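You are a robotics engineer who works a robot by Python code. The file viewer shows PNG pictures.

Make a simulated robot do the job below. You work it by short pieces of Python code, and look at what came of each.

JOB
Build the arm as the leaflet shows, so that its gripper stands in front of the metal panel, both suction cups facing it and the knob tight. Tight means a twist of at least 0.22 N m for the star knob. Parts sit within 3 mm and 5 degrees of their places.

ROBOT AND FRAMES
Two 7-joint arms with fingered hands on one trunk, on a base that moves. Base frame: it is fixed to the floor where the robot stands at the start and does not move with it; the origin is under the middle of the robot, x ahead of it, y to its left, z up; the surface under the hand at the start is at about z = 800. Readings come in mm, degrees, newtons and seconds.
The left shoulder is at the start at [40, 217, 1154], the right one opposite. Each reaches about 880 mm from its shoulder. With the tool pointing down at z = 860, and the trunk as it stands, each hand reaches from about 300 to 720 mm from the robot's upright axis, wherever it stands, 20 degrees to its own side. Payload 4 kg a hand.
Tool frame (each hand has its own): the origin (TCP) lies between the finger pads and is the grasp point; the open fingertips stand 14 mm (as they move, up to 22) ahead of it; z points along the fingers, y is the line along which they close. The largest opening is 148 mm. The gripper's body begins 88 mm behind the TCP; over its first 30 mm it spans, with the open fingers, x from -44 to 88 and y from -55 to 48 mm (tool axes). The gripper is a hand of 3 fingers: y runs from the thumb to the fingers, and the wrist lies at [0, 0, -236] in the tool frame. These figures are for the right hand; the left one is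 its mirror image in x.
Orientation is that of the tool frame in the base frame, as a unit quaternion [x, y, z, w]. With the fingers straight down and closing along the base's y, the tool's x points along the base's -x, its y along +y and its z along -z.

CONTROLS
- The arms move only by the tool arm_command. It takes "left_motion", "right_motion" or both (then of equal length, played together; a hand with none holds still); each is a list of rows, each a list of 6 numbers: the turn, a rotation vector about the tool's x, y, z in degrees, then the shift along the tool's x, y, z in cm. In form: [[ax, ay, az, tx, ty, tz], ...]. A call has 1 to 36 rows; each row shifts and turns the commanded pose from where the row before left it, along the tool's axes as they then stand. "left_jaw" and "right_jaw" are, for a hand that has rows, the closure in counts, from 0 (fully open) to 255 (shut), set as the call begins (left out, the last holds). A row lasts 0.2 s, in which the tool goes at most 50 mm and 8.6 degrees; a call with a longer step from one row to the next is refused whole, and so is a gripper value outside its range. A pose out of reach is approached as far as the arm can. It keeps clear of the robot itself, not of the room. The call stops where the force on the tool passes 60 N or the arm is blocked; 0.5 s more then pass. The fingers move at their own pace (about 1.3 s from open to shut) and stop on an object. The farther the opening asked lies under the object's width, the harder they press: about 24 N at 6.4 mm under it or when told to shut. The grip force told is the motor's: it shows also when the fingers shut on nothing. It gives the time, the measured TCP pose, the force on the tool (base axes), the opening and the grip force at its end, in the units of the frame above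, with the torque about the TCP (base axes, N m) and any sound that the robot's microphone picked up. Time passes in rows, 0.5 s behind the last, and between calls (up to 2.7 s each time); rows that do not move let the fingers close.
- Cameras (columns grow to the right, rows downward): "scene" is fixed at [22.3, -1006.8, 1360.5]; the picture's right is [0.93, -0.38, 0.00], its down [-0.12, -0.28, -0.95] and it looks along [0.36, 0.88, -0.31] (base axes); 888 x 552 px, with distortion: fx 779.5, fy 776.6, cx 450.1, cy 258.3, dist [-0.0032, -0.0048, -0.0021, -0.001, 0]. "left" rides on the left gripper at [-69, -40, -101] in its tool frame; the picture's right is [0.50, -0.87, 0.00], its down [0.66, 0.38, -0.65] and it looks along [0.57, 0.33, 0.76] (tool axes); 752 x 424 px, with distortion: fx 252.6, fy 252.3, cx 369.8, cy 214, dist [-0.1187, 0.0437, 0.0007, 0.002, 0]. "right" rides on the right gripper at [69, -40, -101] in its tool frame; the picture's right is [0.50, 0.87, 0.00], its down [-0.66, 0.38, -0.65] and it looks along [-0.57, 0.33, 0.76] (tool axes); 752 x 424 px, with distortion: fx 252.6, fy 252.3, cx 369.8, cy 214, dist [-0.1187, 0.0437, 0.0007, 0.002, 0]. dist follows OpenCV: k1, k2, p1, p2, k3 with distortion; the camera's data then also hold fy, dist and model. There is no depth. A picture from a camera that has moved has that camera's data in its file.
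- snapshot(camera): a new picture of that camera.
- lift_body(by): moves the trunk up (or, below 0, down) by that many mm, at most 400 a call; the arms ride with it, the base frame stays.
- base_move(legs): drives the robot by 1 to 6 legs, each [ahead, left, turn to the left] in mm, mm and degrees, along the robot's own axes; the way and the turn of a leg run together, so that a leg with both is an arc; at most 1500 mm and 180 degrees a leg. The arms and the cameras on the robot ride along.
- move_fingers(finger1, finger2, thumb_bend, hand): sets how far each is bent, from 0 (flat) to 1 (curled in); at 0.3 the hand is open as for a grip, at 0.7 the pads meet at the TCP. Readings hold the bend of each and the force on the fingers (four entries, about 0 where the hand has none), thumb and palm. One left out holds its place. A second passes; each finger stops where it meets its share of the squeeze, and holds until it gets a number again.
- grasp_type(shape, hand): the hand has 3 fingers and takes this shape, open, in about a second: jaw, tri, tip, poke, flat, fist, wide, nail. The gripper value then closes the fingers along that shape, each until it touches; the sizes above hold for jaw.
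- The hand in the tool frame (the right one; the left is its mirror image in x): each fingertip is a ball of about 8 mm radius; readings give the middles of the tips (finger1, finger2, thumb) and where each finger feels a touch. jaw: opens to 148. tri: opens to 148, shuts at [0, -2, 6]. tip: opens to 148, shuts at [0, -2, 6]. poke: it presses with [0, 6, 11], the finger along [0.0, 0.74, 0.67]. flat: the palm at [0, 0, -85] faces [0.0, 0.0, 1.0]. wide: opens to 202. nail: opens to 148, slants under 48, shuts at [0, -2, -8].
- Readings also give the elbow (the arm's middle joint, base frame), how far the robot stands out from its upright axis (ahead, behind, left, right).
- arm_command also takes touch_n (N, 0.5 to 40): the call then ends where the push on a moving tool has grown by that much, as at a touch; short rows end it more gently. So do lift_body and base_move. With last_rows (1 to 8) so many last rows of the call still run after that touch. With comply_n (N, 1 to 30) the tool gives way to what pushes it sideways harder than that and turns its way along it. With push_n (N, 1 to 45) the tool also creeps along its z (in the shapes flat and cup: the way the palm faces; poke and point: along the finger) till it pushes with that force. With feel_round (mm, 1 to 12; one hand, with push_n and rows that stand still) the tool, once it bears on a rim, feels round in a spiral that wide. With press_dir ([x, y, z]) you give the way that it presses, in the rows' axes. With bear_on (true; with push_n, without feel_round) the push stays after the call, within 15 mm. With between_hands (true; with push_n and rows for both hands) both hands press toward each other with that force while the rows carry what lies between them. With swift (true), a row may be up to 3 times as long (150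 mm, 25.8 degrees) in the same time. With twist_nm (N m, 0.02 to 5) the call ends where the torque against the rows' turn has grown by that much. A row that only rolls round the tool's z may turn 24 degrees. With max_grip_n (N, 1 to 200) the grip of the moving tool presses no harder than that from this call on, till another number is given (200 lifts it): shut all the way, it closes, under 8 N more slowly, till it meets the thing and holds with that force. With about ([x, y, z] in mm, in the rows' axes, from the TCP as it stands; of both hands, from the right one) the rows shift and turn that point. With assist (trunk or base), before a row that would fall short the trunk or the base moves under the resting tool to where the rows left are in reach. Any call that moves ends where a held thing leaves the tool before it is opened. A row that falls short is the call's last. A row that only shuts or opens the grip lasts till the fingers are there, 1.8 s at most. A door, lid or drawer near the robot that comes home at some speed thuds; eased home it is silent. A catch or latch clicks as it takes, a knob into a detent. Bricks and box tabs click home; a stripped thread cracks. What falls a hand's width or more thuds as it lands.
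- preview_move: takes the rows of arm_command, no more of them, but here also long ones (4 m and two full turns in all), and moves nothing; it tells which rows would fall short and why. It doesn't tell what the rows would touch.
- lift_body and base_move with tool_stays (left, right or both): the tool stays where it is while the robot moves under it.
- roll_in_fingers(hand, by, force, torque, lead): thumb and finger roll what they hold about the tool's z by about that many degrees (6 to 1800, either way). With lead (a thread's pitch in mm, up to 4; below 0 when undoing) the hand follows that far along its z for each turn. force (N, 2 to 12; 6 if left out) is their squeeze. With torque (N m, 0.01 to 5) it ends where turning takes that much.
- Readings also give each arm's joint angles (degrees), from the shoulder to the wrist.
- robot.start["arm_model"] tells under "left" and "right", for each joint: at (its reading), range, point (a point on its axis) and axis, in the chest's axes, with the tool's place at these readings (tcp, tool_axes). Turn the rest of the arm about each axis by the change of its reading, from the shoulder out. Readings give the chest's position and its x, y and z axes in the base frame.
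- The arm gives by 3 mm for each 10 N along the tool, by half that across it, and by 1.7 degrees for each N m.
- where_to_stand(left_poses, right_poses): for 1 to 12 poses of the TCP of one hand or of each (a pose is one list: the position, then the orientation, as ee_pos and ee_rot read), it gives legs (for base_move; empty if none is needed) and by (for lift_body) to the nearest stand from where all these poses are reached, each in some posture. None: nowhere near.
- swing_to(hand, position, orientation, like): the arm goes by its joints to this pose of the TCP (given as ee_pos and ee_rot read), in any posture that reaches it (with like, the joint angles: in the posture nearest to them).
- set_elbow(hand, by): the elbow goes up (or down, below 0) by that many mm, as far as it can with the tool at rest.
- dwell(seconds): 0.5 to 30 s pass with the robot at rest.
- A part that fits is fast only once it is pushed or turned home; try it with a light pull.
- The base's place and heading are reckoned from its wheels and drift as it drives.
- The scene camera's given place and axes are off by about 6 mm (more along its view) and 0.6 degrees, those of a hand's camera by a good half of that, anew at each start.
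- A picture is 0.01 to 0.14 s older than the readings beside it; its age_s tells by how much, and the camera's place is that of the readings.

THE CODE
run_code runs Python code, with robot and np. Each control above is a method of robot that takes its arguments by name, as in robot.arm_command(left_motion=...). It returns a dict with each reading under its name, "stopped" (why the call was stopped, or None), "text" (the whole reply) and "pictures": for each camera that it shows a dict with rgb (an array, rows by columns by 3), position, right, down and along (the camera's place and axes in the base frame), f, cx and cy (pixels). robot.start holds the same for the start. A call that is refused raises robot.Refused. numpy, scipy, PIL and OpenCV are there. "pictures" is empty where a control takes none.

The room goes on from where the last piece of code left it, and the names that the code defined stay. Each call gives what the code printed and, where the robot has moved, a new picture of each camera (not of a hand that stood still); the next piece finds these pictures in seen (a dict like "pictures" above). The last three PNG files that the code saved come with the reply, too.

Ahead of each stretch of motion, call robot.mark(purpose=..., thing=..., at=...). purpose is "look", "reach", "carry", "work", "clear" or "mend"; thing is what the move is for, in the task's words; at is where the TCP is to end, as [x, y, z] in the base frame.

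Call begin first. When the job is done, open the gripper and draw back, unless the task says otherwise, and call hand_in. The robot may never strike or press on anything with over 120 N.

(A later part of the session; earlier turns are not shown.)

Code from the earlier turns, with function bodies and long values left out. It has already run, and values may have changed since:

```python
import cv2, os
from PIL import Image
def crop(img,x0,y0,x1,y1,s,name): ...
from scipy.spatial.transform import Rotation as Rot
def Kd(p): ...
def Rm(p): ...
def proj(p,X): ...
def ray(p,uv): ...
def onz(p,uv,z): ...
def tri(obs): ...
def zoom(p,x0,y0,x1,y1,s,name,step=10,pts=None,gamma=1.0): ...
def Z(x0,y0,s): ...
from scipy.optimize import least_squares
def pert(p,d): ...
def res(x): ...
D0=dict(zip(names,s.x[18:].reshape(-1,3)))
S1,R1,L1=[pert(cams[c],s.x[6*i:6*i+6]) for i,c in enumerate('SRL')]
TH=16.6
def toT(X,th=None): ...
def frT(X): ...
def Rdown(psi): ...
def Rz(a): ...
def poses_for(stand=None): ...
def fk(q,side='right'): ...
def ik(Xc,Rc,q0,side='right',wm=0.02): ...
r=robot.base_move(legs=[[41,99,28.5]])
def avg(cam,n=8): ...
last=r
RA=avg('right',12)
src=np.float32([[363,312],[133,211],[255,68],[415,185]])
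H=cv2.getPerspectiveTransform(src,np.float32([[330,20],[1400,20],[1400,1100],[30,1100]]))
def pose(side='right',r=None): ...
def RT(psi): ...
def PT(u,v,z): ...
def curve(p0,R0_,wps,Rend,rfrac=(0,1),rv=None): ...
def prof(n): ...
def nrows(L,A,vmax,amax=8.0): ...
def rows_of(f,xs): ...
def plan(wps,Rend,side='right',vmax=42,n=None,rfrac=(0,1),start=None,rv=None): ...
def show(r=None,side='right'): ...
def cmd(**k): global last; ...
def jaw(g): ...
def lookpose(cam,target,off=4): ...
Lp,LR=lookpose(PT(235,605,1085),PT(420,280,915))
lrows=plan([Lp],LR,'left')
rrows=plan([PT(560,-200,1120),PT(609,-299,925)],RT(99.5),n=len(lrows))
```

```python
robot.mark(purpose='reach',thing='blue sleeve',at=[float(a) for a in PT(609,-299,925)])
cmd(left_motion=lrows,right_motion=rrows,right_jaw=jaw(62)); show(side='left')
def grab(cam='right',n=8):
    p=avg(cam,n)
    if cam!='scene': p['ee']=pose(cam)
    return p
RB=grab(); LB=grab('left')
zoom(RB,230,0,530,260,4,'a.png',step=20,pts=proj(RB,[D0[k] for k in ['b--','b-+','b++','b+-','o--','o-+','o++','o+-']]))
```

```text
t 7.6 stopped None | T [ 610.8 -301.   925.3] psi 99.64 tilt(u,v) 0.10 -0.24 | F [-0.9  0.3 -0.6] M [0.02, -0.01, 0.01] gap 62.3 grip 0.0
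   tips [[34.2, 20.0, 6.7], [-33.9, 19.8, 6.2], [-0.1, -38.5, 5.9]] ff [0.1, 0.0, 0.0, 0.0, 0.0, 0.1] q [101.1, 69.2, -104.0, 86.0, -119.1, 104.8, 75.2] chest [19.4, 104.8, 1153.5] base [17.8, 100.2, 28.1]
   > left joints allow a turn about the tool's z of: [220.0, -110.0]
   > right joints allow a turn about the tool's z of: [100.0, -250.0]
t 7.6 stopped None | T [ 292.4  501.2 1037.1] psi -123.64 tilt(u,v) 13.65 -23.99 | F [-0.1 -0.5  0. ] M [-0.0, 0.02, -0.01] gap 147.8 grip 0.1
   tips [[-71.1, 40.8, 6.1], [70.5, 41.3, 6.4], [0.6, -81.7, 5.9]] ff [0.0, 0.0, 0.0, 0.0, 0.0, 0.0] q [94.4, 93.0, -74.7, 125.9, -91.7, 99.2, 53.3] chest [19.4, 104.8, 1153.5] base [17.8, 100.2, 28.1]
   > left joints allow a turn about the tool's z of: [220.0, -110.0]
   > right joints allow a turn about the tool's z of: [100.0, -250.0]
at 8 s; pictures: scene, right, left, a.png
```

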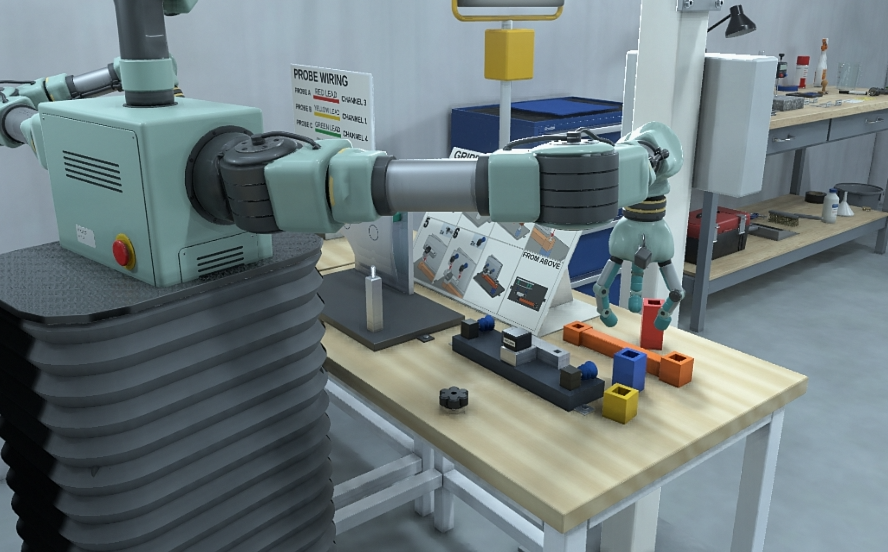

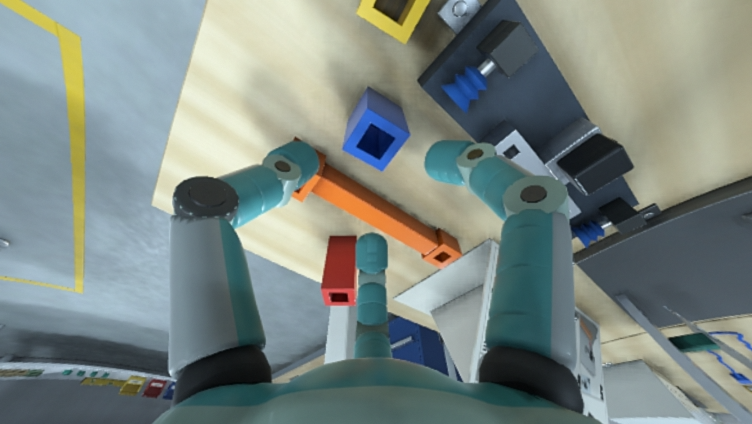

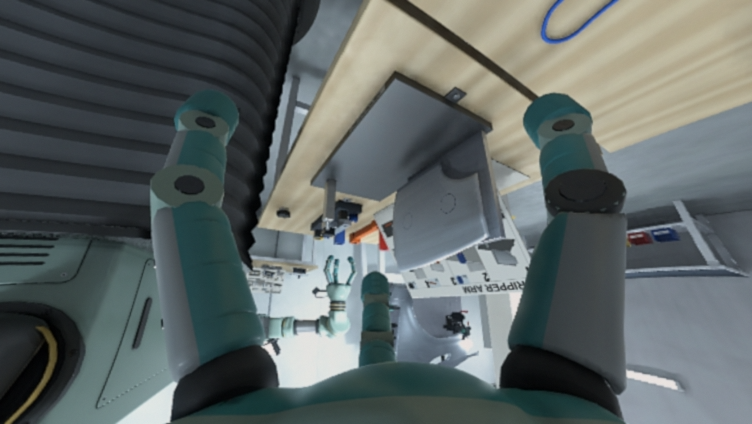

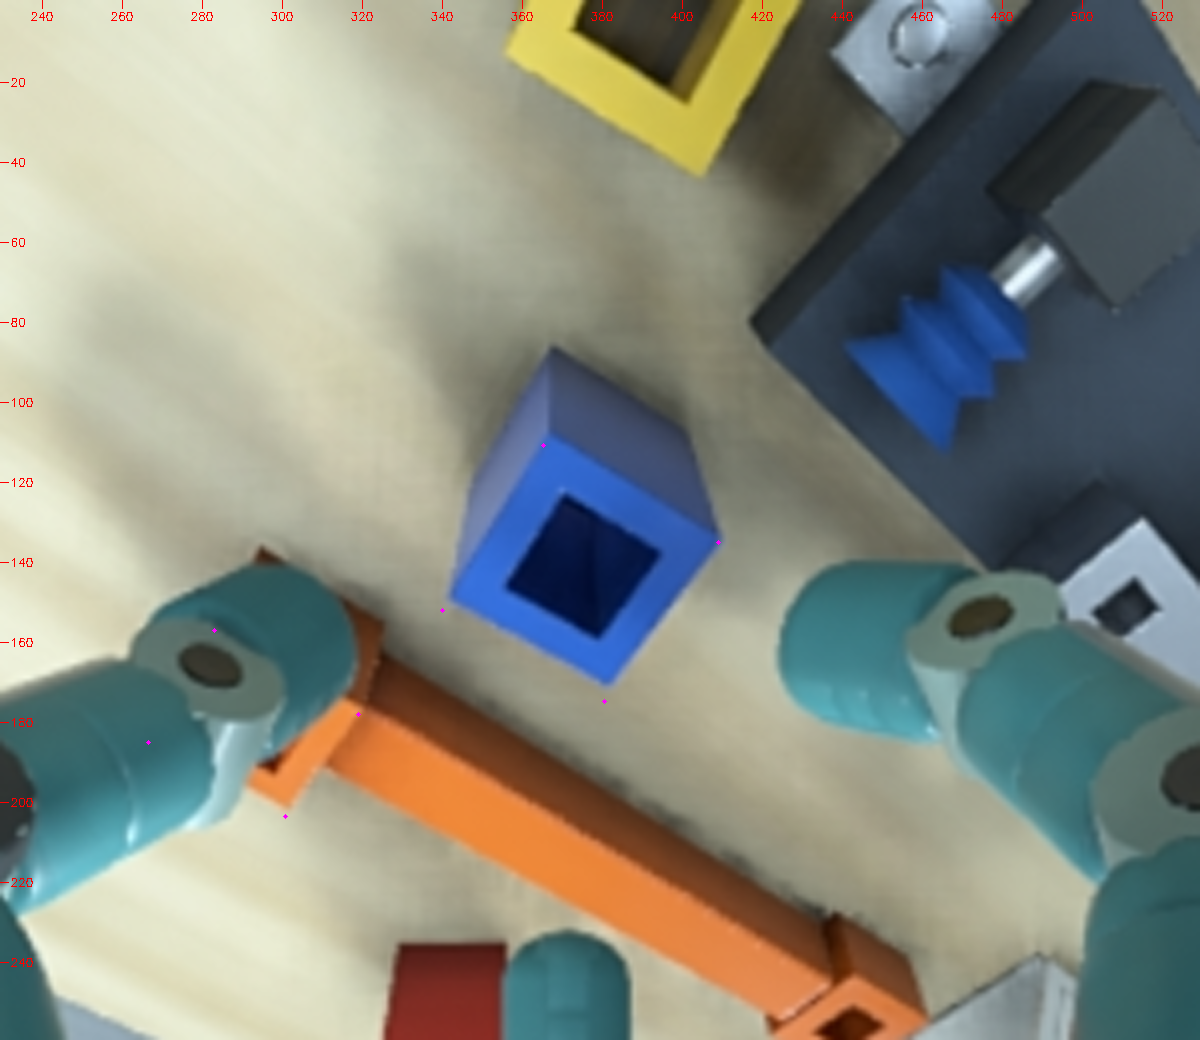

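```python
for p in (RA,RB):
    e,R=p['ee']; print(R.T@(p['position']-e), np.round(R.T@Rm(p).T,4).T.tolist())
r=robot.snapshot(camera='right'); print({k:v for k,v in r.items() if k not in('pictures','text')})
from scipy.ndimage import map_coordinates, gaussian_filter
def box_edges(lo,hi):
    lo=np.array(lo,float);hi=np.array(hi,float);E=[]
    for ax in range(3):
        o=[a for a in range(3) if a!=ax]
        for i in (0,1):
            for j in (0,1):
                a=lo.copy(); a[o[0]]=(lo,hi)[i][o[0]]; a[o[1]]=(lo,hi)[j][o[1]]; b=a.copy(); b[ax]=hi[ax]; E.append((a,b))
    return E
def sq(cx,cy,z,w):
    h=w/2;c=[np.array([cx+a*h,cy+b*h,z]) for a,b in ((-1,-1),(1,-1),(1,1),(-1,1))]
    return [(c[i],c[(i+1)%4]) for i in range(4)]
def occluded(X,c,boxes):
    d=c-X; d=d/np.linalg.norm(d,axis=1,keepdims=True); d=np.where(abs(d)<1e-9,1e-9,d); o=np.zeros(len(X),bool)
    for lo,hi in boxes:
        lo=np.array(lo)+0.05;hi=np.array(hi)-0.05
        t1=(lo-X)/d;t2=(hi-X)/d;tn=np.minimum(t1,t2).max(1);tf=np.maximum(t1,t2).min(1)
        o|=(tf>tn)&(tf>0)
    return o
def tealmask(p):
    hsv=cv2.cvtColor(p['rgb'],cv2.COLOR_RGB2HSV)
    m=((hsv[...,0]>78)&(hsv[...,0]<99)&(hsv[...,1]>70)&(hsv[...,2]>35)).astype(np.uint8)
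    m=cv2.morphologyEx(m,cv2.MORPH_OPEN,np.ones((5,5),np.uint8)); m=cv2.morphologyEx(m,cv2.MORPH_CLOSE,np.ones((15,15),np.uint8))
    return cv2.dilate(m,np.ones((7,7),np.uint8))>0
def samples(model,idx,ts):
    E=model['E']; A=np.array([E[i][0] for i in idx]);B=np.array([E[i][1] for i in idx])
    return A+(B-A)*ts[:,None],(B-A)/np.linalg.norm(B-A,axis=1,keepdims=True)
def measure(p,model,R,t,w=3,sp=2.5,mask=None,gmin=4,extra=None):
    if 'lin' not in p: p['lin']=gaussian_filter(p['rgb'].astype(float),(0.5,0.5,0))
    idx=[];ts=[]
    for i,(a,b) in enumerate(model['E']):
        uv=proj(p,[R@a+t,R@b+t]); l=np.linalg.norm(uv[1]-uv[0])
        if l<5 or l>900: continue
        n=max(2,int(l/sp)); m=min(0.3,2.2/l)
        idx+=[i]*n; ts+=list(np.linspace(m,1-m,n))
    idx=np.array(idx);ts=np.array(ts); X,Dv=samples(model,idx,ts)
    ok=~occluded(X,R.T@(p['position']-t),model['B'])
    Xw=X@R.T+t; ok&=((Xw-p['position'])@p['along']>10)
    uv=proj(p,Xw); d=proj(p,Xw+0.3*Dv@R.T)-uv; d/=np.linalg.norm(d,axis=1,keepdims=True); nrm=np.c_[-d[:,1],d[:,0]]
    H_,W_=p['rgb'].shape[:2]; ok&=(uv[:,0]>4)&(uv[:,0]<W_-5)&(uv[:,1]>4)&(uv[:,1]<H_-5)
    if mask is not None: ok&=~mask[np.clip(uv[:,1].round().astype(int),0,H_-1),np.clip(uv[:,0].round().astype(int),0,W_-1)]
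    if extra is not None: ok&=extra(Xw,uv)
    s=np.arange(-w-1,w+1.01,0.25); Q=uv[:,None]+nrm[:,None]*s[None,:,None]
    pr=sum(np.stack([map_coordinates(p['lin'][...,c],[(Q+k*d[:,None])[...,1],(Q+k*d[:,None])[...,0]],order=1,mode='nearest') for c in range(3)],-1) for k in(-1,0,1))/3
    g=np.linalg.norm(pr[:,4:]-pr[:,:-4],axis=-1); sc_=s[2:-2]
    gw=g*np.exp(-0.5*(sc_/(w*1.0))**2); k=gw[:,1:-1].argmax(1)+1; ar=np.arange(len(k))
    off=np.zeros(len(k))
    for i in ar:
        j=k[i]
        while 0<j<len(sc_)-1 and (g[i,j+1]>g[i,j] or g[i,j-1]>g[i,j]): j+=1 if g[i,j+1]>g[i,j-1] else -1
        if j in(0,len(sc_)-1) or g[i,j]<gmin: ok[i]=False; continue
        a,b=max(0,j-5),min(len(sc_),j+6); ww=np.maximum(0,g[i,a:b]-0.6*g[i,j]); off[i]=(ww*sc_[a:b]).sum()/ww.sum()
    return dict(idx=idx[ok],ts=ts[ok],uv=(uv+nrm*off[:,None])[ok],n=nrm[ok])
def eres(p,model,R,t,m):
    if len(m['idx'])==0: return np.zeros(0)
    X,_=samples(model,m['idx'],m['ts']); return ((proj(p,X@R.T+t)-m['uv'])*m['n']).sum(1)
def draw(p,items,name,s=5,pad=25,ms=None,gamma=1.0,box=None):
    L=[]
    for model,R,t in items:
        n=len(model['E']); idx=np.repeat(np.arange(n),25); ts=np.tile(np.linspace(0,1,25),n); X,_=samples(model,idx,ts)
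        ok=~occluded(X,R.T@(p['position']-t),model['B']); L.append(proj(p,X[ok]@R.T+t))
    uv=np.vstack(L); H_,W_=p['rgb'].shape[:2]
    x0,y0=np.maximum(0,uv.min(0)-pad).astype(int); x1,y1=np.minimum([W_,H_],uv.max(0)+pad).astype(int)
    if box: x0,y0,x1,y1=box
    s=max(1,min(s,1400//(x1-x0),1100//(y1-y0)))
    c=p['rgb'][y0:y1,x0:x1]
    if gamma!=1: c=(255*(c/255.)**gamma).astype(np.uint8)
    c=cv2.resize(c,None,fx=s,fy=s,interpolation=cv2.INTER_CUBIC).copy()
    for u,v in uv: cv2.circle(c,(int((u-x0+.5)*s),int((v-y0+.5)*s)),1,(255,0,255),-1)
    for m in ms or []:
        for u,v in m['uv']: cv2.circle(c,(int((u-x0+.5)*s),int((v-y0+.5)*s)),1,(0,255,0),-1)
    Image.fromarray(c).save(name); print(name,'origin',x0,y0,'scale',s)
def sleeve(w=36,h=60,hole=21):
    B=[((-w/2,-w/2,0),(w/2,w/2,h))]
    return dict(B=B,E=box_edges(*B[0])+sq(0,0,h,hole))
def fit(views,build,x0,sig,ws=(5,3,2),sp=2.5,gmin=4,extra=None):
    # views: list of pictures; build(x)->(model,R,t)
    x0=np.array(x0,float);x=x0.copy();sig=np.array(sig,float)
    for p in views:
        if 'mask' not in p: p['mask']=tealmask(p)
    for w in ws:
        ms=[measure(p,*build(x),w=w,sp=sp,mask=p['mask'],gmin=gmin,extra=extra) for p in views]
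        def f(y):
            b=build(y); e=np.concatenate([eres(p,*b,m) for p,m in zip(views,ms)])/0.5
            return np.r_[np.sign(e)*np.sqrt(np.log1p(e*e)),(y-x0)/sig]
        s=least_squares(f,x,x_scale=np.minimum(sig,1)); x=s.x
    b=build(x); print('n',[len(m['idx']) for m in ms],'med err',[round(float(np.median(abs(eres(p,*b,m)))),2) for p,m in zip(views,ms)])
    return x,ms
bs=lambda x:(sleeve(x[4],x[5],x[6]),Rz(TH+x[3]),PT(*x[:3]))
x,ms=fit([RB],bs,[606.5,-299,798.3,9.5,36,60,20.5],[10,10,10,5,0.01,3,2]); np.set_printoptions(precision=2); print(x)
draw(RB,[bs(x)],'a.png',s=8,ms=ms); xb=x
x,ms=fit([S1],bs,[609,-299,798.3,9.5,36,60,20.5],[10,10,0.1,5,2,3,2],ws=(2,1.5,1.5),sp=1.5); print(x)
draw(S1,[bs(x)],'b.png',s=10,ms=ms)
```

```text
[  67.7  -39.3 -102.1] [[0.5007, 0.8656, 0.0008], [-0.6546, 0.3792, -0.654], [-0.5664, 0.327, 0.7565]]
[  69.   -39.1 -100.4] [[0.4996, 0.8662, 0.0018], [-0.656, 0.3797, -0.6522], [-0.5657, 0.3247, 0.758]]
{'stopped': None, 'taken': ''}
n [179] med err [0.12]
[ 607.66 -298.82  792.19    7.96   36.     62.25   20.8 ]
a.png origin 316 60 scale 8
n [156] med err [0.08]
[ 604.01 -302.8   798.3     8.13   35.44   61.46   20.56]
b.png origin 585 321 scale 10
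at 8 s; pictures: a.png, b.png
```

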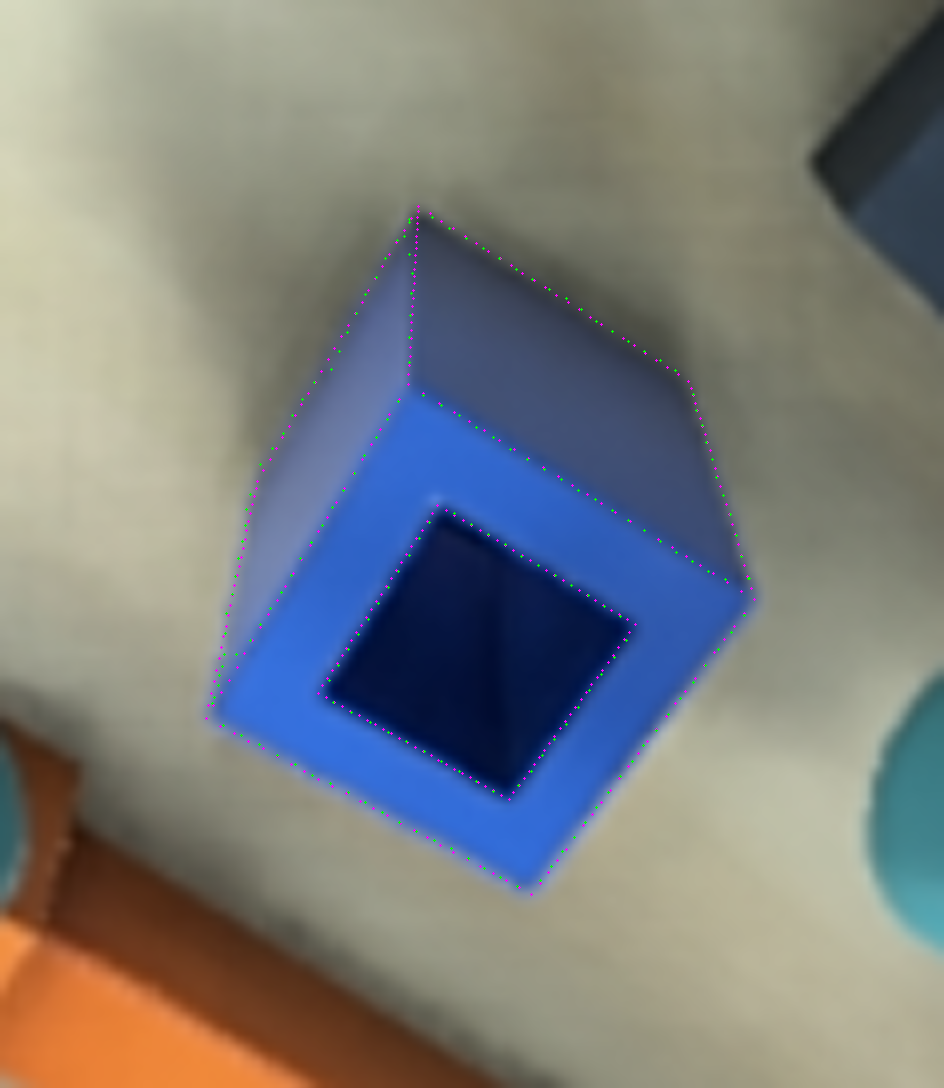

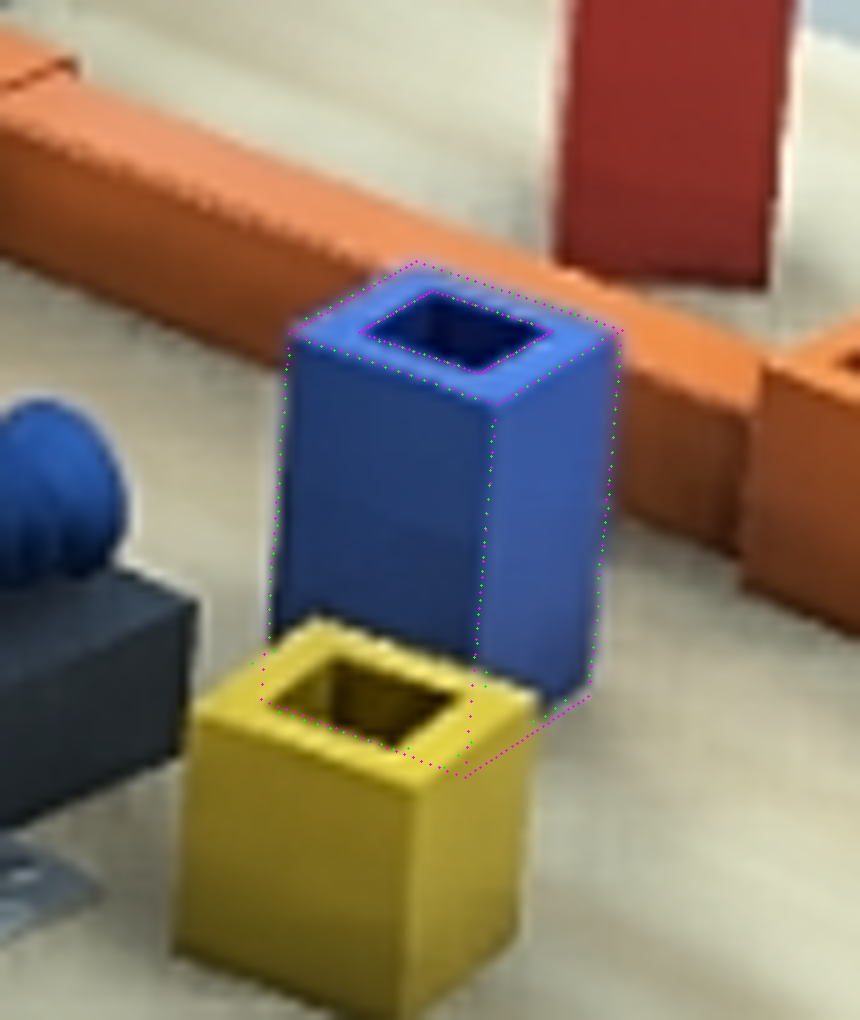

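```python
CM=np.array([69,-40,-101.]); 
a30=np.radians(30)
def nominal_Rc():
    along=np.array([-0.566,0.326,0.757]); along/=np.linalg.norm(along)
    right=np.array([0.5,0.866,0]); right-=along*(right@along); right/=np.linalg.norm(right)
    return np.array([right,np.cross(along,right),along])
RC=nominal_Rc()
def toolof(p):
    R=Rm(p).T@RC; return p['position']-R@CM,R
x,ms=fit([RB],bs,[606.5,-301,800,8,35,60,20.2],[10,10,10,5,1,0.01,2]); print(x); xb=x
e,R=toolof(RB); print(toT(e),toT(pose()[0]))
start=((e+pose()[0])/2,R)
Rg=RT(90+xb[3]); tgt=PT(xb[0],xb[1],xb[2]+52)-2.5*Rg[:,1]
print(toT(tgt))
robot.mark(purpose='reach',thing='blue sleeve',at=[float(a) for a in tgt])
cmd(right_motion=plan([tgt],Rg,start=(e,R),vmax=25))
RB2=grab()
x,ms=fit([RB2],bs,xb,[10,10,10,5,0.01,0.01,0.01]); print(x)
e,R=toolof(RB2); print('sleeve top in tool',R.T@(PT(x[0],x[1],x[2]+60)-e), toT(e))
```

```text
n [179] med err [0.12]
[ 605.51 -300.73  800.73    7.96   34.67   60.     20.04]
[ 610.58 -300.3   924.59] [ 610.75 -301.03  925.3 ]
[ 605.86 -303.21  852.73]
t 9.0 stopped None | T [ 603.5 -302.3  853.3] psi 98.11 tilt(u,v) 0.02 0.23 | F [ 0.6 -0.4 -0.3] M [0.02, 0.06, 0.0] gap 62.3 grip 0.1
   tips [[34.2, 20.0, 6.7], [-33.9, 19.8, 6.2], [-0.1, -38.5, 5.9]] ff [0.1, 0.0, 0.0, 0.0, 0.1, 0.0] q [90.4, 69.7, -102.3, 86.0, -116.7, 93.0, 82.0] chest [19.5, 104.8, 1153.5] base [17.9, 100.2, 28.1]
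   > right joints allow a turn about the tool's z of: [90.0, -250.0]
n [245] med err [0.19]
[ 605.77 -301.91  797.4     7.97   34.67   60.     20.04]
sleeve top in tool [-1.49  1.9  -5.23] [ 604.56 -303.98  852.17]
at 9 s; pictures: scene, right
```

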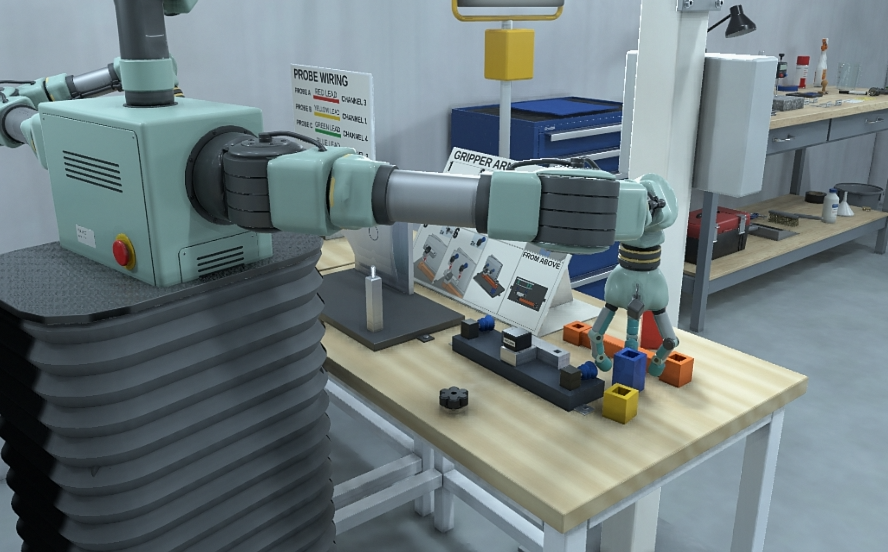

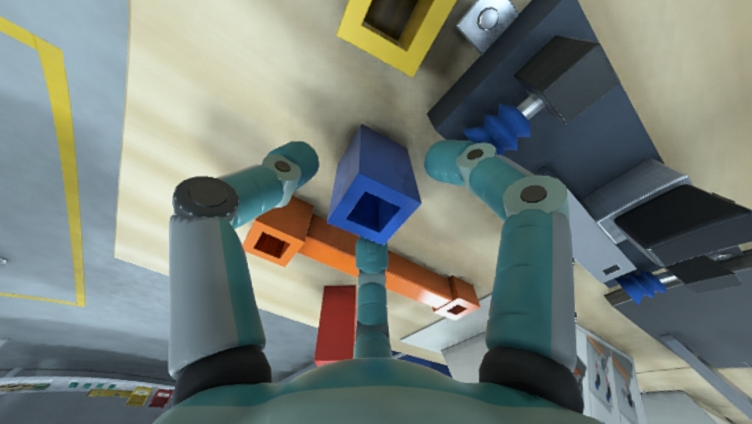

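```python
Z6=[0.,0,0,0,0,0]
cmd(right_motion=[[0,0,0,-0.05,0,0.5],Z6,Z6,Z6,Z6],right_jaw=255)
RB3=grab()
x,ms=fit([RB3],bs,xb,[10,10,10,5,0.01,0.01,0.01]); print(x)
e,R=toolof(RB3); print('sleeve top in tool',R.T@(PT(x[0],x[1],x[2]+60)-e), toT(e))
draw(RB3,[bs(x)],'a.png',s=5,pad=70,ms=ms)
```

```text
t 10.5 stopped None | T [ 607.1 -302.2  847.5] psi 98.11 tilt(u,v) 0.13 0.22 | F [-0.6  1.1 -0.1] M [0.03, 0.01, 0.02] gap 35.0 grip 17.7
   tips [[23.7, 11.4, 5.0], [-24.5, 12.5, 4.6], [-0.1, -21.3, 4.2]] ff [8.0, 8.2, 0.1, 0.1, 6.5, 0.0] q [92.0, 69.2, -105.6, 85.5, -114.9, 90.7, 82.8] chest [20.0, 104.3, 1153.2] base [17.8, 100.2, 28.1]
   > right_touch: [[17.7, 12.5, 5.2], [-18.0, 12.9, 5.2], [0.5, -15.8, 5.0]]
   > right joints allow a turn about the tool's z of: [90.0, -250.0]
n [214] med err [0.2]
[ 605.19 -299.69  798.82    6.84   34.67   60.     20.04]
sleeve top in tool [  0.15   3.08 -10.72] [ 605.77 -302.66  848.09]
a.png origin 257 53 scale 4
at 10 s; pictures: scene, right, a.png
```

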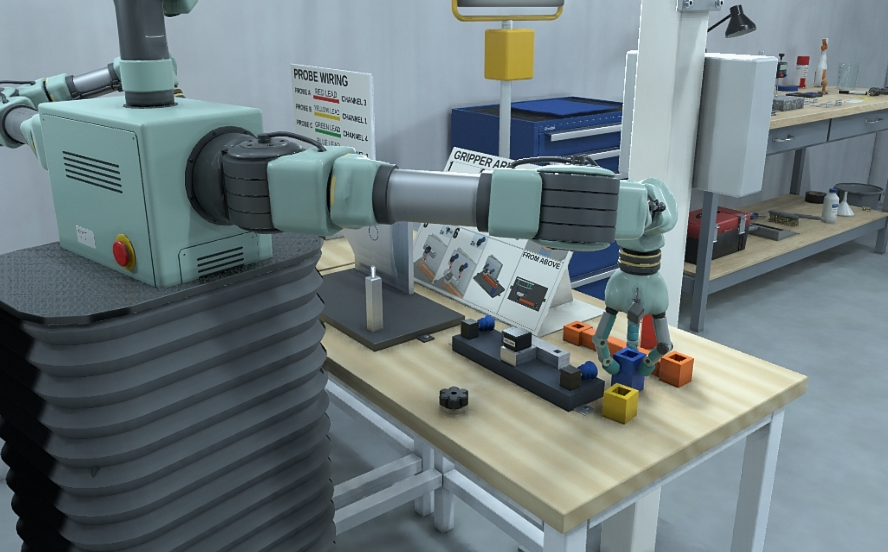

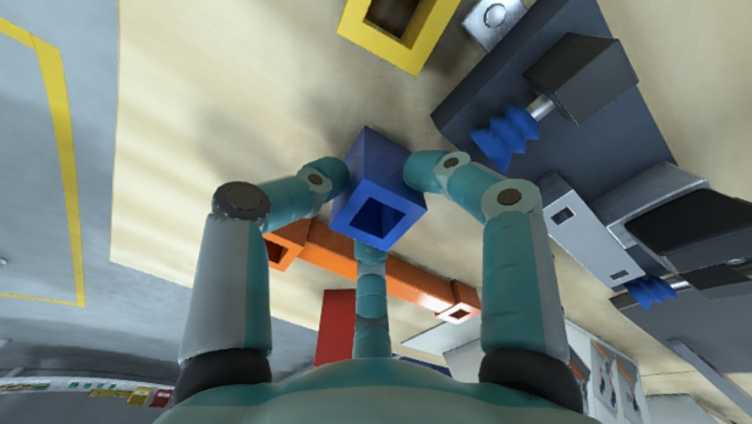

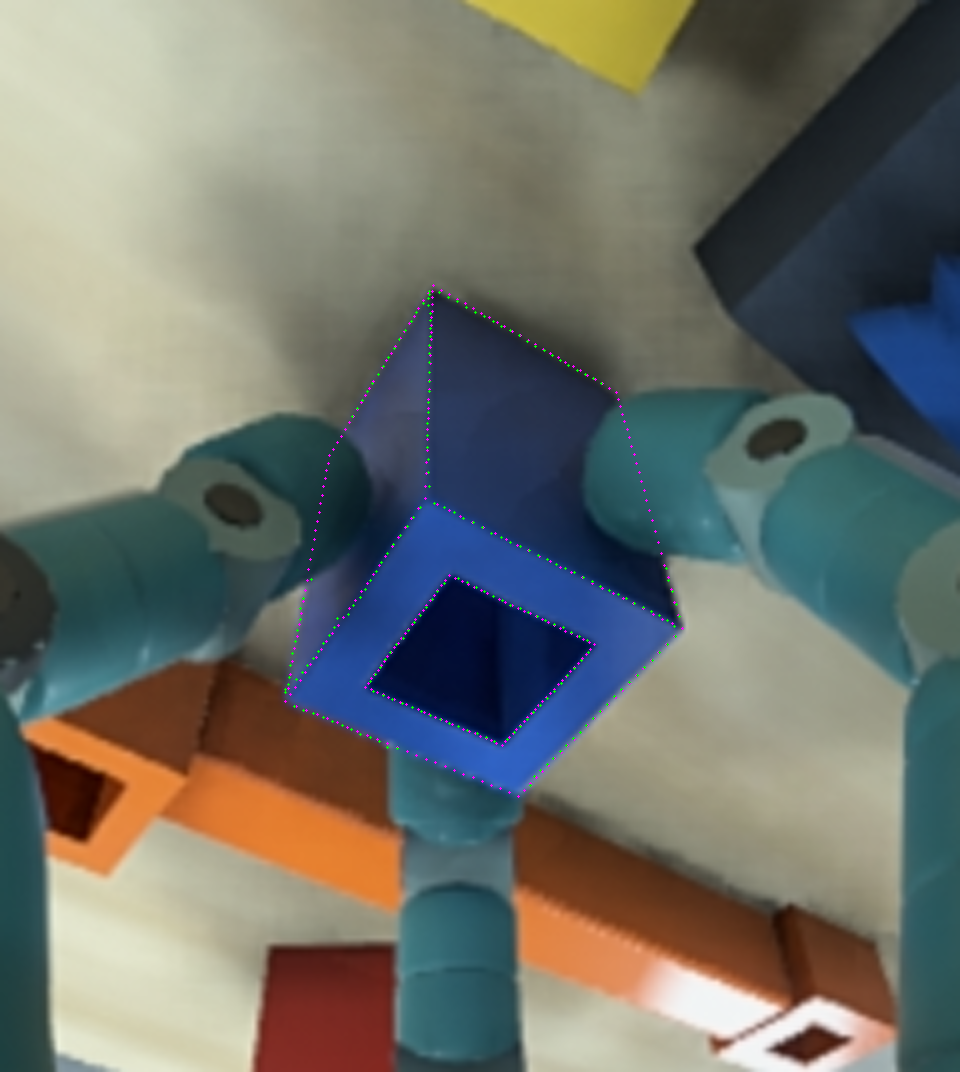

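```python
Rp=RT(91.1)
tgt=PT(409+18,99-42,1015)
robot.mark(purpose='carry',thing='blue sleeve',at=[float(a) for a in PT(409,96.5,870)])
rows=plan([PT(604,-302,985),tgt],Rp,start=toolof(RB3),vmax=38)
print(robot.preview_move(right_motion=rows)['text'])
cmd(right_motion=rows)
RC1=grab(); LC1=grab('left'); SC1=grab('scene',4)
zoom(RC1,290,40,510,270,5,'a.png',step=20)
```

```text
every row is in reach
right fingertips at the last pose, as now bent (base frame): [[367.0, 182.0, 1012.0], [412.0, 197.0, 1012.0], [399.0, 157.0, 1012.0]]
t 14.8 stopped None | T [ 426.5   58.4 1017. ] psi 91.01 tilt(u,v) -0.23 0.03 | F [-0.2  0.4 -1.7] M [-0.04, 0.01, 0.01] gap 33.3 grip 24.4
   tips [[22.5, 13.0, 5.8], [-23.2, 13.0, 5.0], [0.2, -18.3, 4.1]] ff [23.4, 23.5, 0.0, 0.0, 12.6, 0.0] q [101.8, 33.1, -83.5, 126.3, -113.0, 115.6, 156.4] chest [20.3, 107.4, 1155.1] base [17.8, 100.2, 28.1]
   > right_touch: [[17.6, 12.5, 5.1], [-18.3, 12.9, 4.9], [0.8, -13.1, 3.5]]
   > right joints allow a turn about the tool's z of: [40.0, -330.0]
at 15 s; pictures: scene, right, a.png
```

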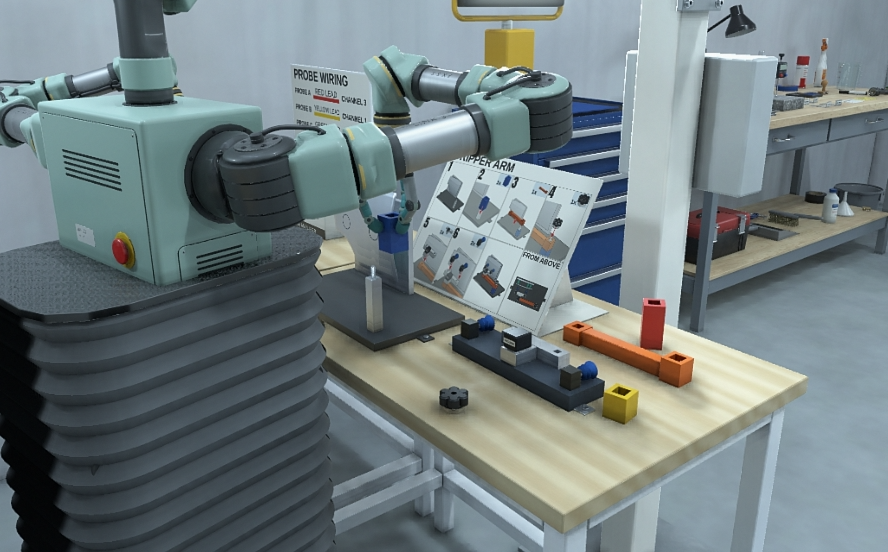

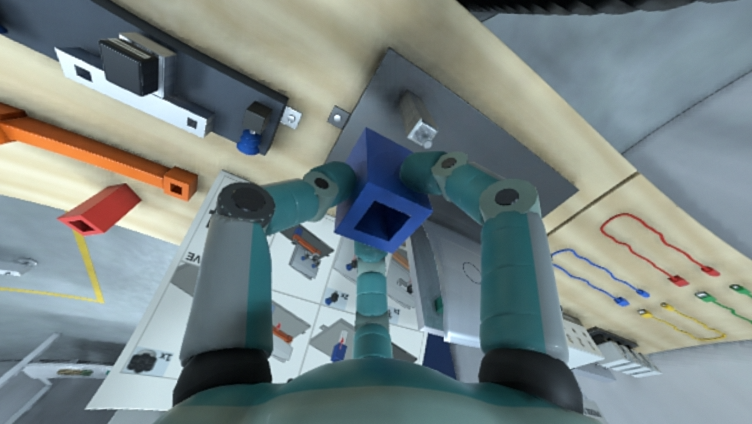

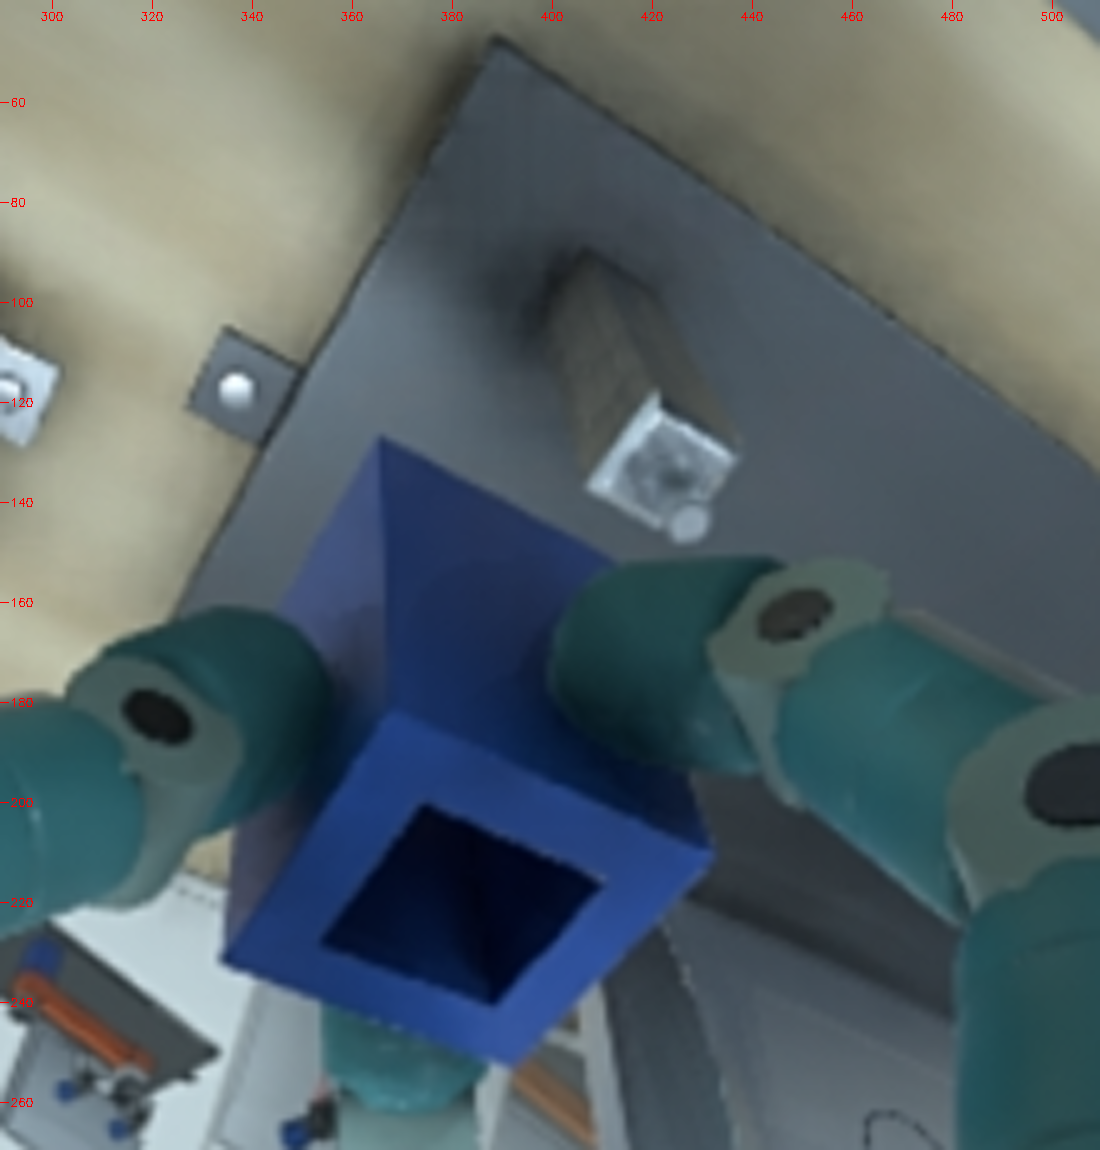

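```python
def rv(x): return Rot.from_rotvec(np.radians(x)).as_matrix()
RZT=Rz(TH)
# full pose in table axes: x=[u,v,z,rx,ry,yaw,dims...]
def mk(modelf): return lambda x:(modelf(*x[6:]),RZT@rv([x[3],x[4],0])@Rz(x[5]),PT(*x[:3]))
bS=mk(sleeve)
e,R=toolof(RC1); print(toT(e))
c=toT(e+R@[-2.5,7,55])
xs,ms=fit([RC1],bS,[*c,0,0,0,36,62.2,20.8],[10,10,10,8,8,8,0.01,2,1]); print('sleeve',xs)
draw(RC1,[bS(xs)],'a.png',s=7,ms=ms)
def stand(pw=20,ph=100,u0=-35,u1=165,v0=-50,v1=310,th=15):
    B=[((u0,v0,-th),(u1,v1,0)),((-pw/2,-pw/2,0),(pw/2,pw/2,ph-1.5))]
    E=box_edges(*B[0]); 
    E=[e for e in E if e[0][2]==0 and e[1][2]==0]
    E+=[e for e in box_edges(*B[1]) if not (e[0][2]>0 and e[1][2]>0)]
    return dict(B=B,E=E)
bP=mk(stand)
print(toT(onz(RC1,[(388.5,46.5),(579,190)],814)),toT(onz(RC1,[(421,118),(437,131),(406.5,136.5)],914)),toT(onz(RC1,[(426.7,143.8)],932)),toT(onz(RC1,[(407,88.5)],814)))
print(toT(onz(RA,[(330,90),(468,183)],814)),toT(onz(RA,[(427,26),(437,38.5),(426,50.5),(415.5,39)],914)),toT(onz(RA,[(430,40.3)],932)),toT(onz(RA,[(416.5,23)],814)))
for p,nm in ((RC1,'b.png'),(RA,'c.png')):
    x,ms=fit([p],bP,[410,99,814,0,0,0,20,100,-35,165,-50,310,15],[10,10,0.01,0.01,0.01,3,1,0.01,5,5,5,5,0.01],ws=(4,2,1.5),gmin=2); print(x)
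    draw(p,[bP(x)],nm,s=6,ms=ms)
```

```text
[ 427.94   58.33 1016.2 ]
n [206] med err [0.14]
sleeve [429.33  63.6  965.63  -1.89  -0.11   1.41  36.    59.76  20.64]
a.png origin 308 101 scale 6
[[376.71  50.2  814.  ]
 [374.59 406.54 814.  ]] [[400.26  90.16 914.  ]
 [401.97 108.56 914.  ]
 [419.53  89.56 914.  ]] [410.8  100.38 932.  ] [401.25  91.55 814.  ]
[[574.2   52.6  814.  ]
 [526.64 407.81 814.  ]] [[402.44  91.54 914.  ]
 [402.78 111.43 914.  ]
 [421.6  111.5  914.  ]
 [421.92  91.5  914.  ]] [411.59 102.68 932.  ] [401.45  92.83 814.  ]
n [240] med err [0.21]
[411.22 101.65 814.     0.     0.     0.34  19.94 100.   -35.97 165.63 -52.17 304.97  15.  ]
b.png origin 286 19 scale 4
n [181] med err [0.1]
[409.46 103.69 814.    -0.     0.     0.27  18.83 100.   -33.22 166.69 -53.17 305.73  15.  ]
c.png origin 303 0 scale 4
at 15 s; pictures: a.png, b.png, c.png
```

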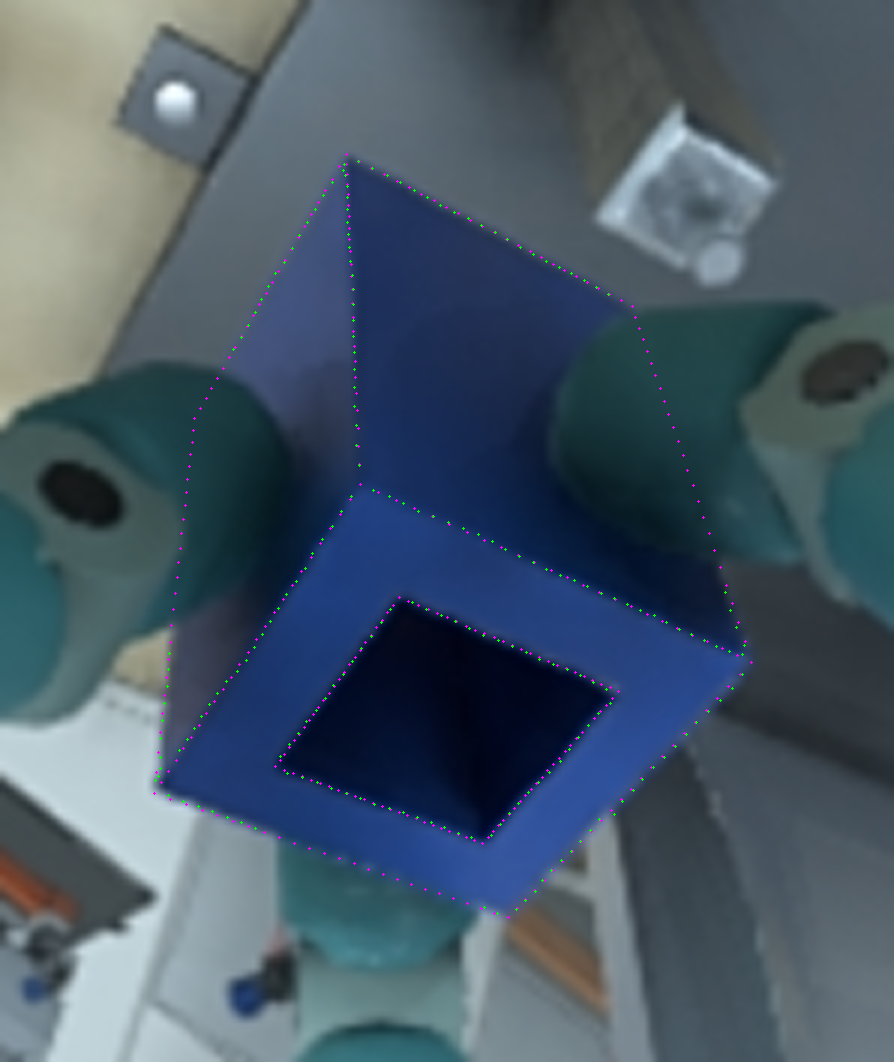

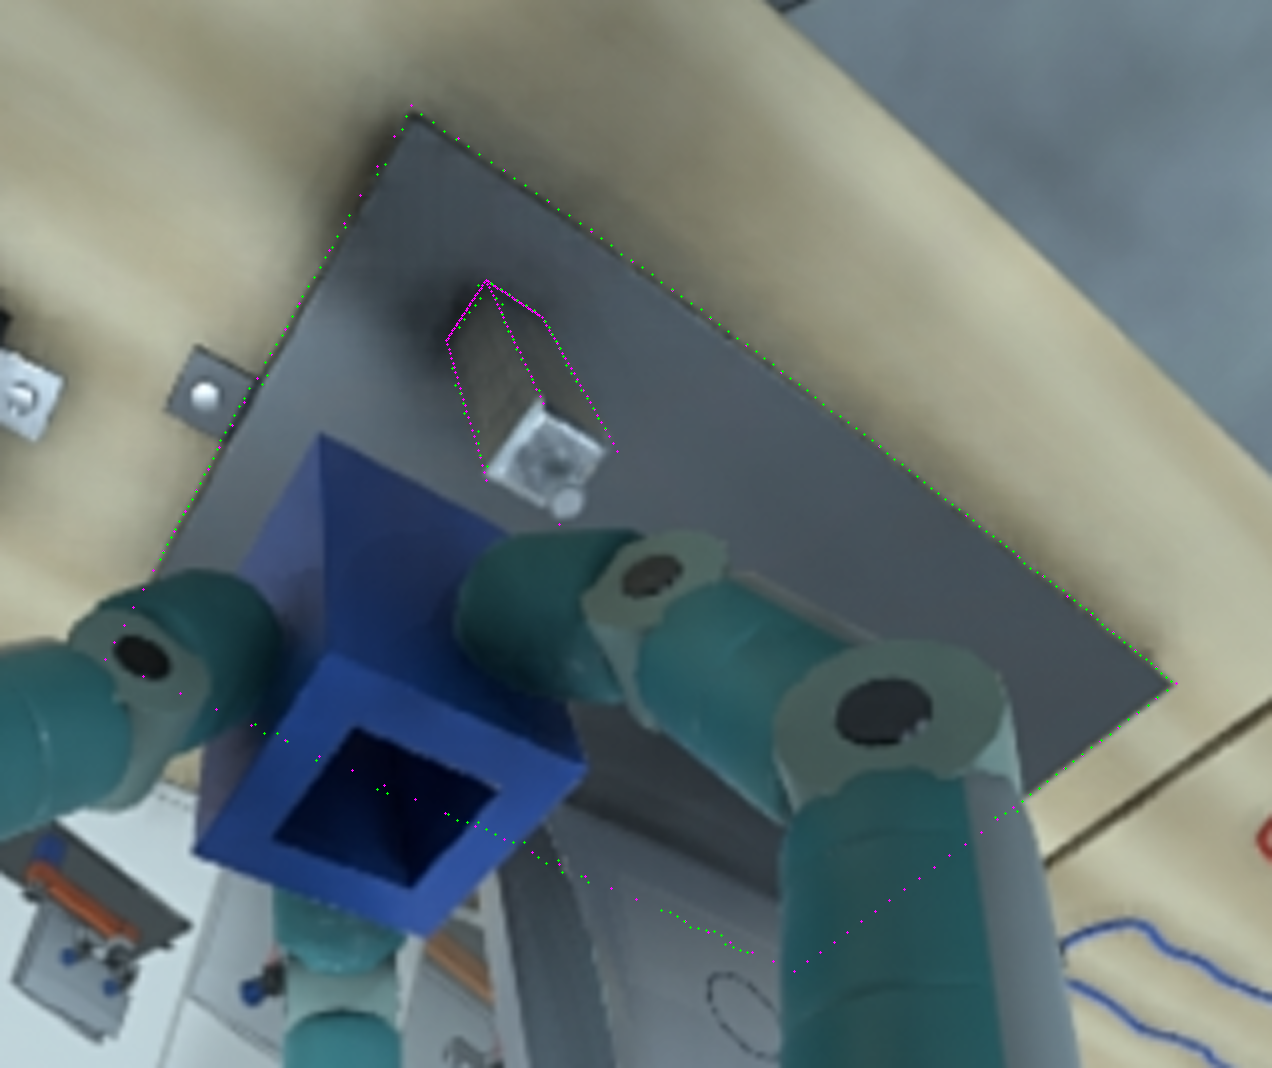

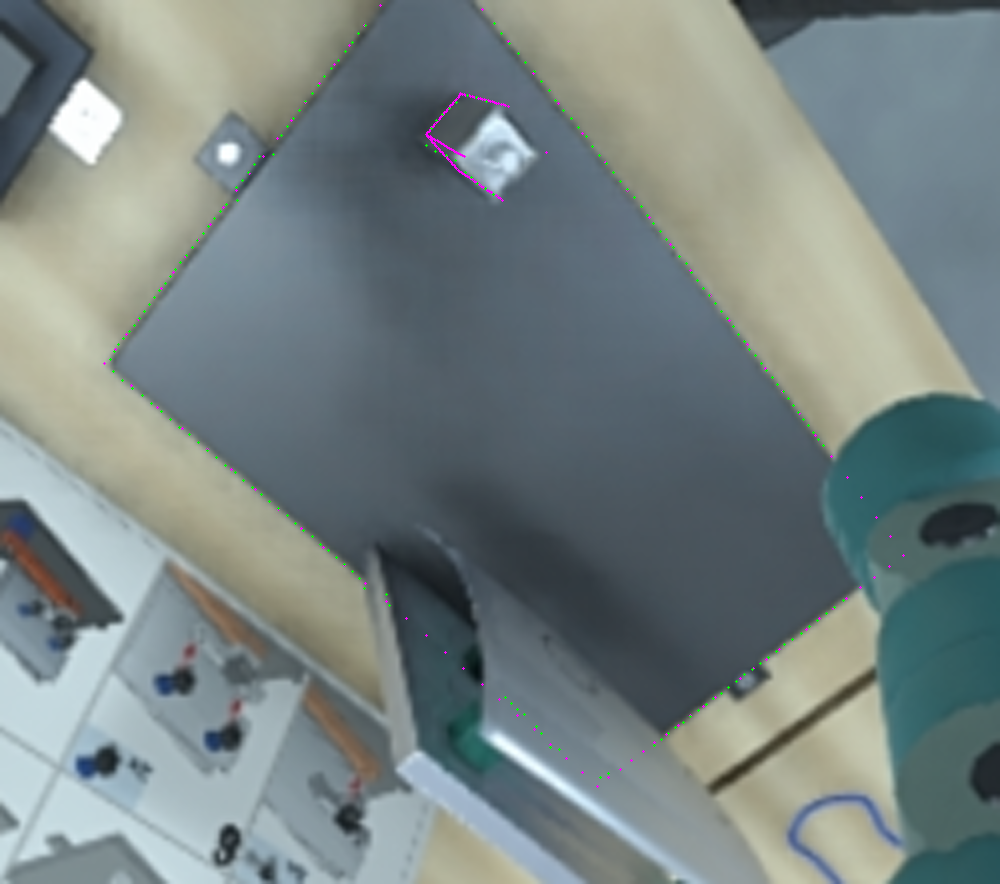

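```python
for p in (RB,RB2,RB3):
    x,ms=fit([p],bS,[606,-301,797,0,0,8,36,60,20.7],[10,10,10,8,8,8,0.01,2,1]); print(x)
for p,c in ((RB,[606,-301,797]),):
    x,ms=fit([p],bS,[*c,0,0,8,36,60,20.7],[10,10,10,8,8,8,0.01,0.01,1]); print(x)
x,ms=fit([RB2],bS,[538,-344,797,0,0,11,36,40,20.7],[10,10,10,8,8,8,0.01,2,1],ws=(8,4,2)); print('yellow',x); draw(RB2,[bS(x)],'a.png',ms=ms)
def link(L=200,bw=28,bh=30,sh=30,hs=15,hh=40,hole=20.7,sw=36):
    B=[((-18,-18,0),(18,18,hh)),((-bw/2,18,0),(bw/2,L-sw/2,bh)),((-sw/2,L-sw/2,0),(sw/2,L+sw/2,sh))]
    E=box_edges(*B[0])+[e for e in box_edges(*B[1]) if abs(e[0][1]-e[1][1])>1]+box_edges(*B[2])+sq(0,0,hh,hole)+sq(0,L,sh,hs)
    return dict(B=B,E=E)
bL=mk(link)
x,ms=fit([S1],bL,[688,-327,798.3,0,0,2.5,200,28,30,30,15,40,20.7,36],[10,10,0.01,0.01,0.01,3,5,3,3,3,3,3,1,3],ws=(3,2,1.5),sp=1.5); print('link scene',x); draw(S1,[bL(x)],'b.png',s=8,ms=ms); xl=x
x,ms=fit([RB2],bL,xl,[10,10,5,2,2,3,2,3,3,3,3,3,1,3],ws=(6,3,2)); print('link',x); draw(RB2,[bL(x)],'c.png',s=5,ms=ms)
```

```text
n [180] med err [0.11]
[ 607.27 -299.34  794.52   -0.53    0.35    7.96   36.     59.96   20.84]
n [246] med err [0.16]
[ 607.9  -300.39  793.21   -0.39    0.15    8.02   36.     60.69   20.78]
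n [214] med err [0.14]
[ 607.   -298.36  795.67   -0.5     0.27    6.76   36.     60.04   20.88]
n [180] med err [0.11]
[ 607.28 -299.34  794.48   -0.52    0.34    7.96   36.     60.     20.84]
n [138] med err [0.07]
yellow [ 535.09 -344.49  793.64    0.88    0.51   11.52   36.     39.86   20.94]
a.png origin 310 0 scale 5
n [374] med err [0.13]
link scene [ 689.43 -326.4   798.3     0.     -0.      2.45  199.39   23.04   26.64   27.58   16.26   39.16   20.7    35.66]
b.png origin 537 295 scale 7
n [366] med err [0.16]
link [ 689.48 -327.49  794.81   -0.21    0.15    2.52  200.22   21.83   26.4    27.57   16.3    39.28   20.5    35.86]
c.png origin 214 160 scale 4
at 15 s; pictures: a.png, b.png, c.png
```

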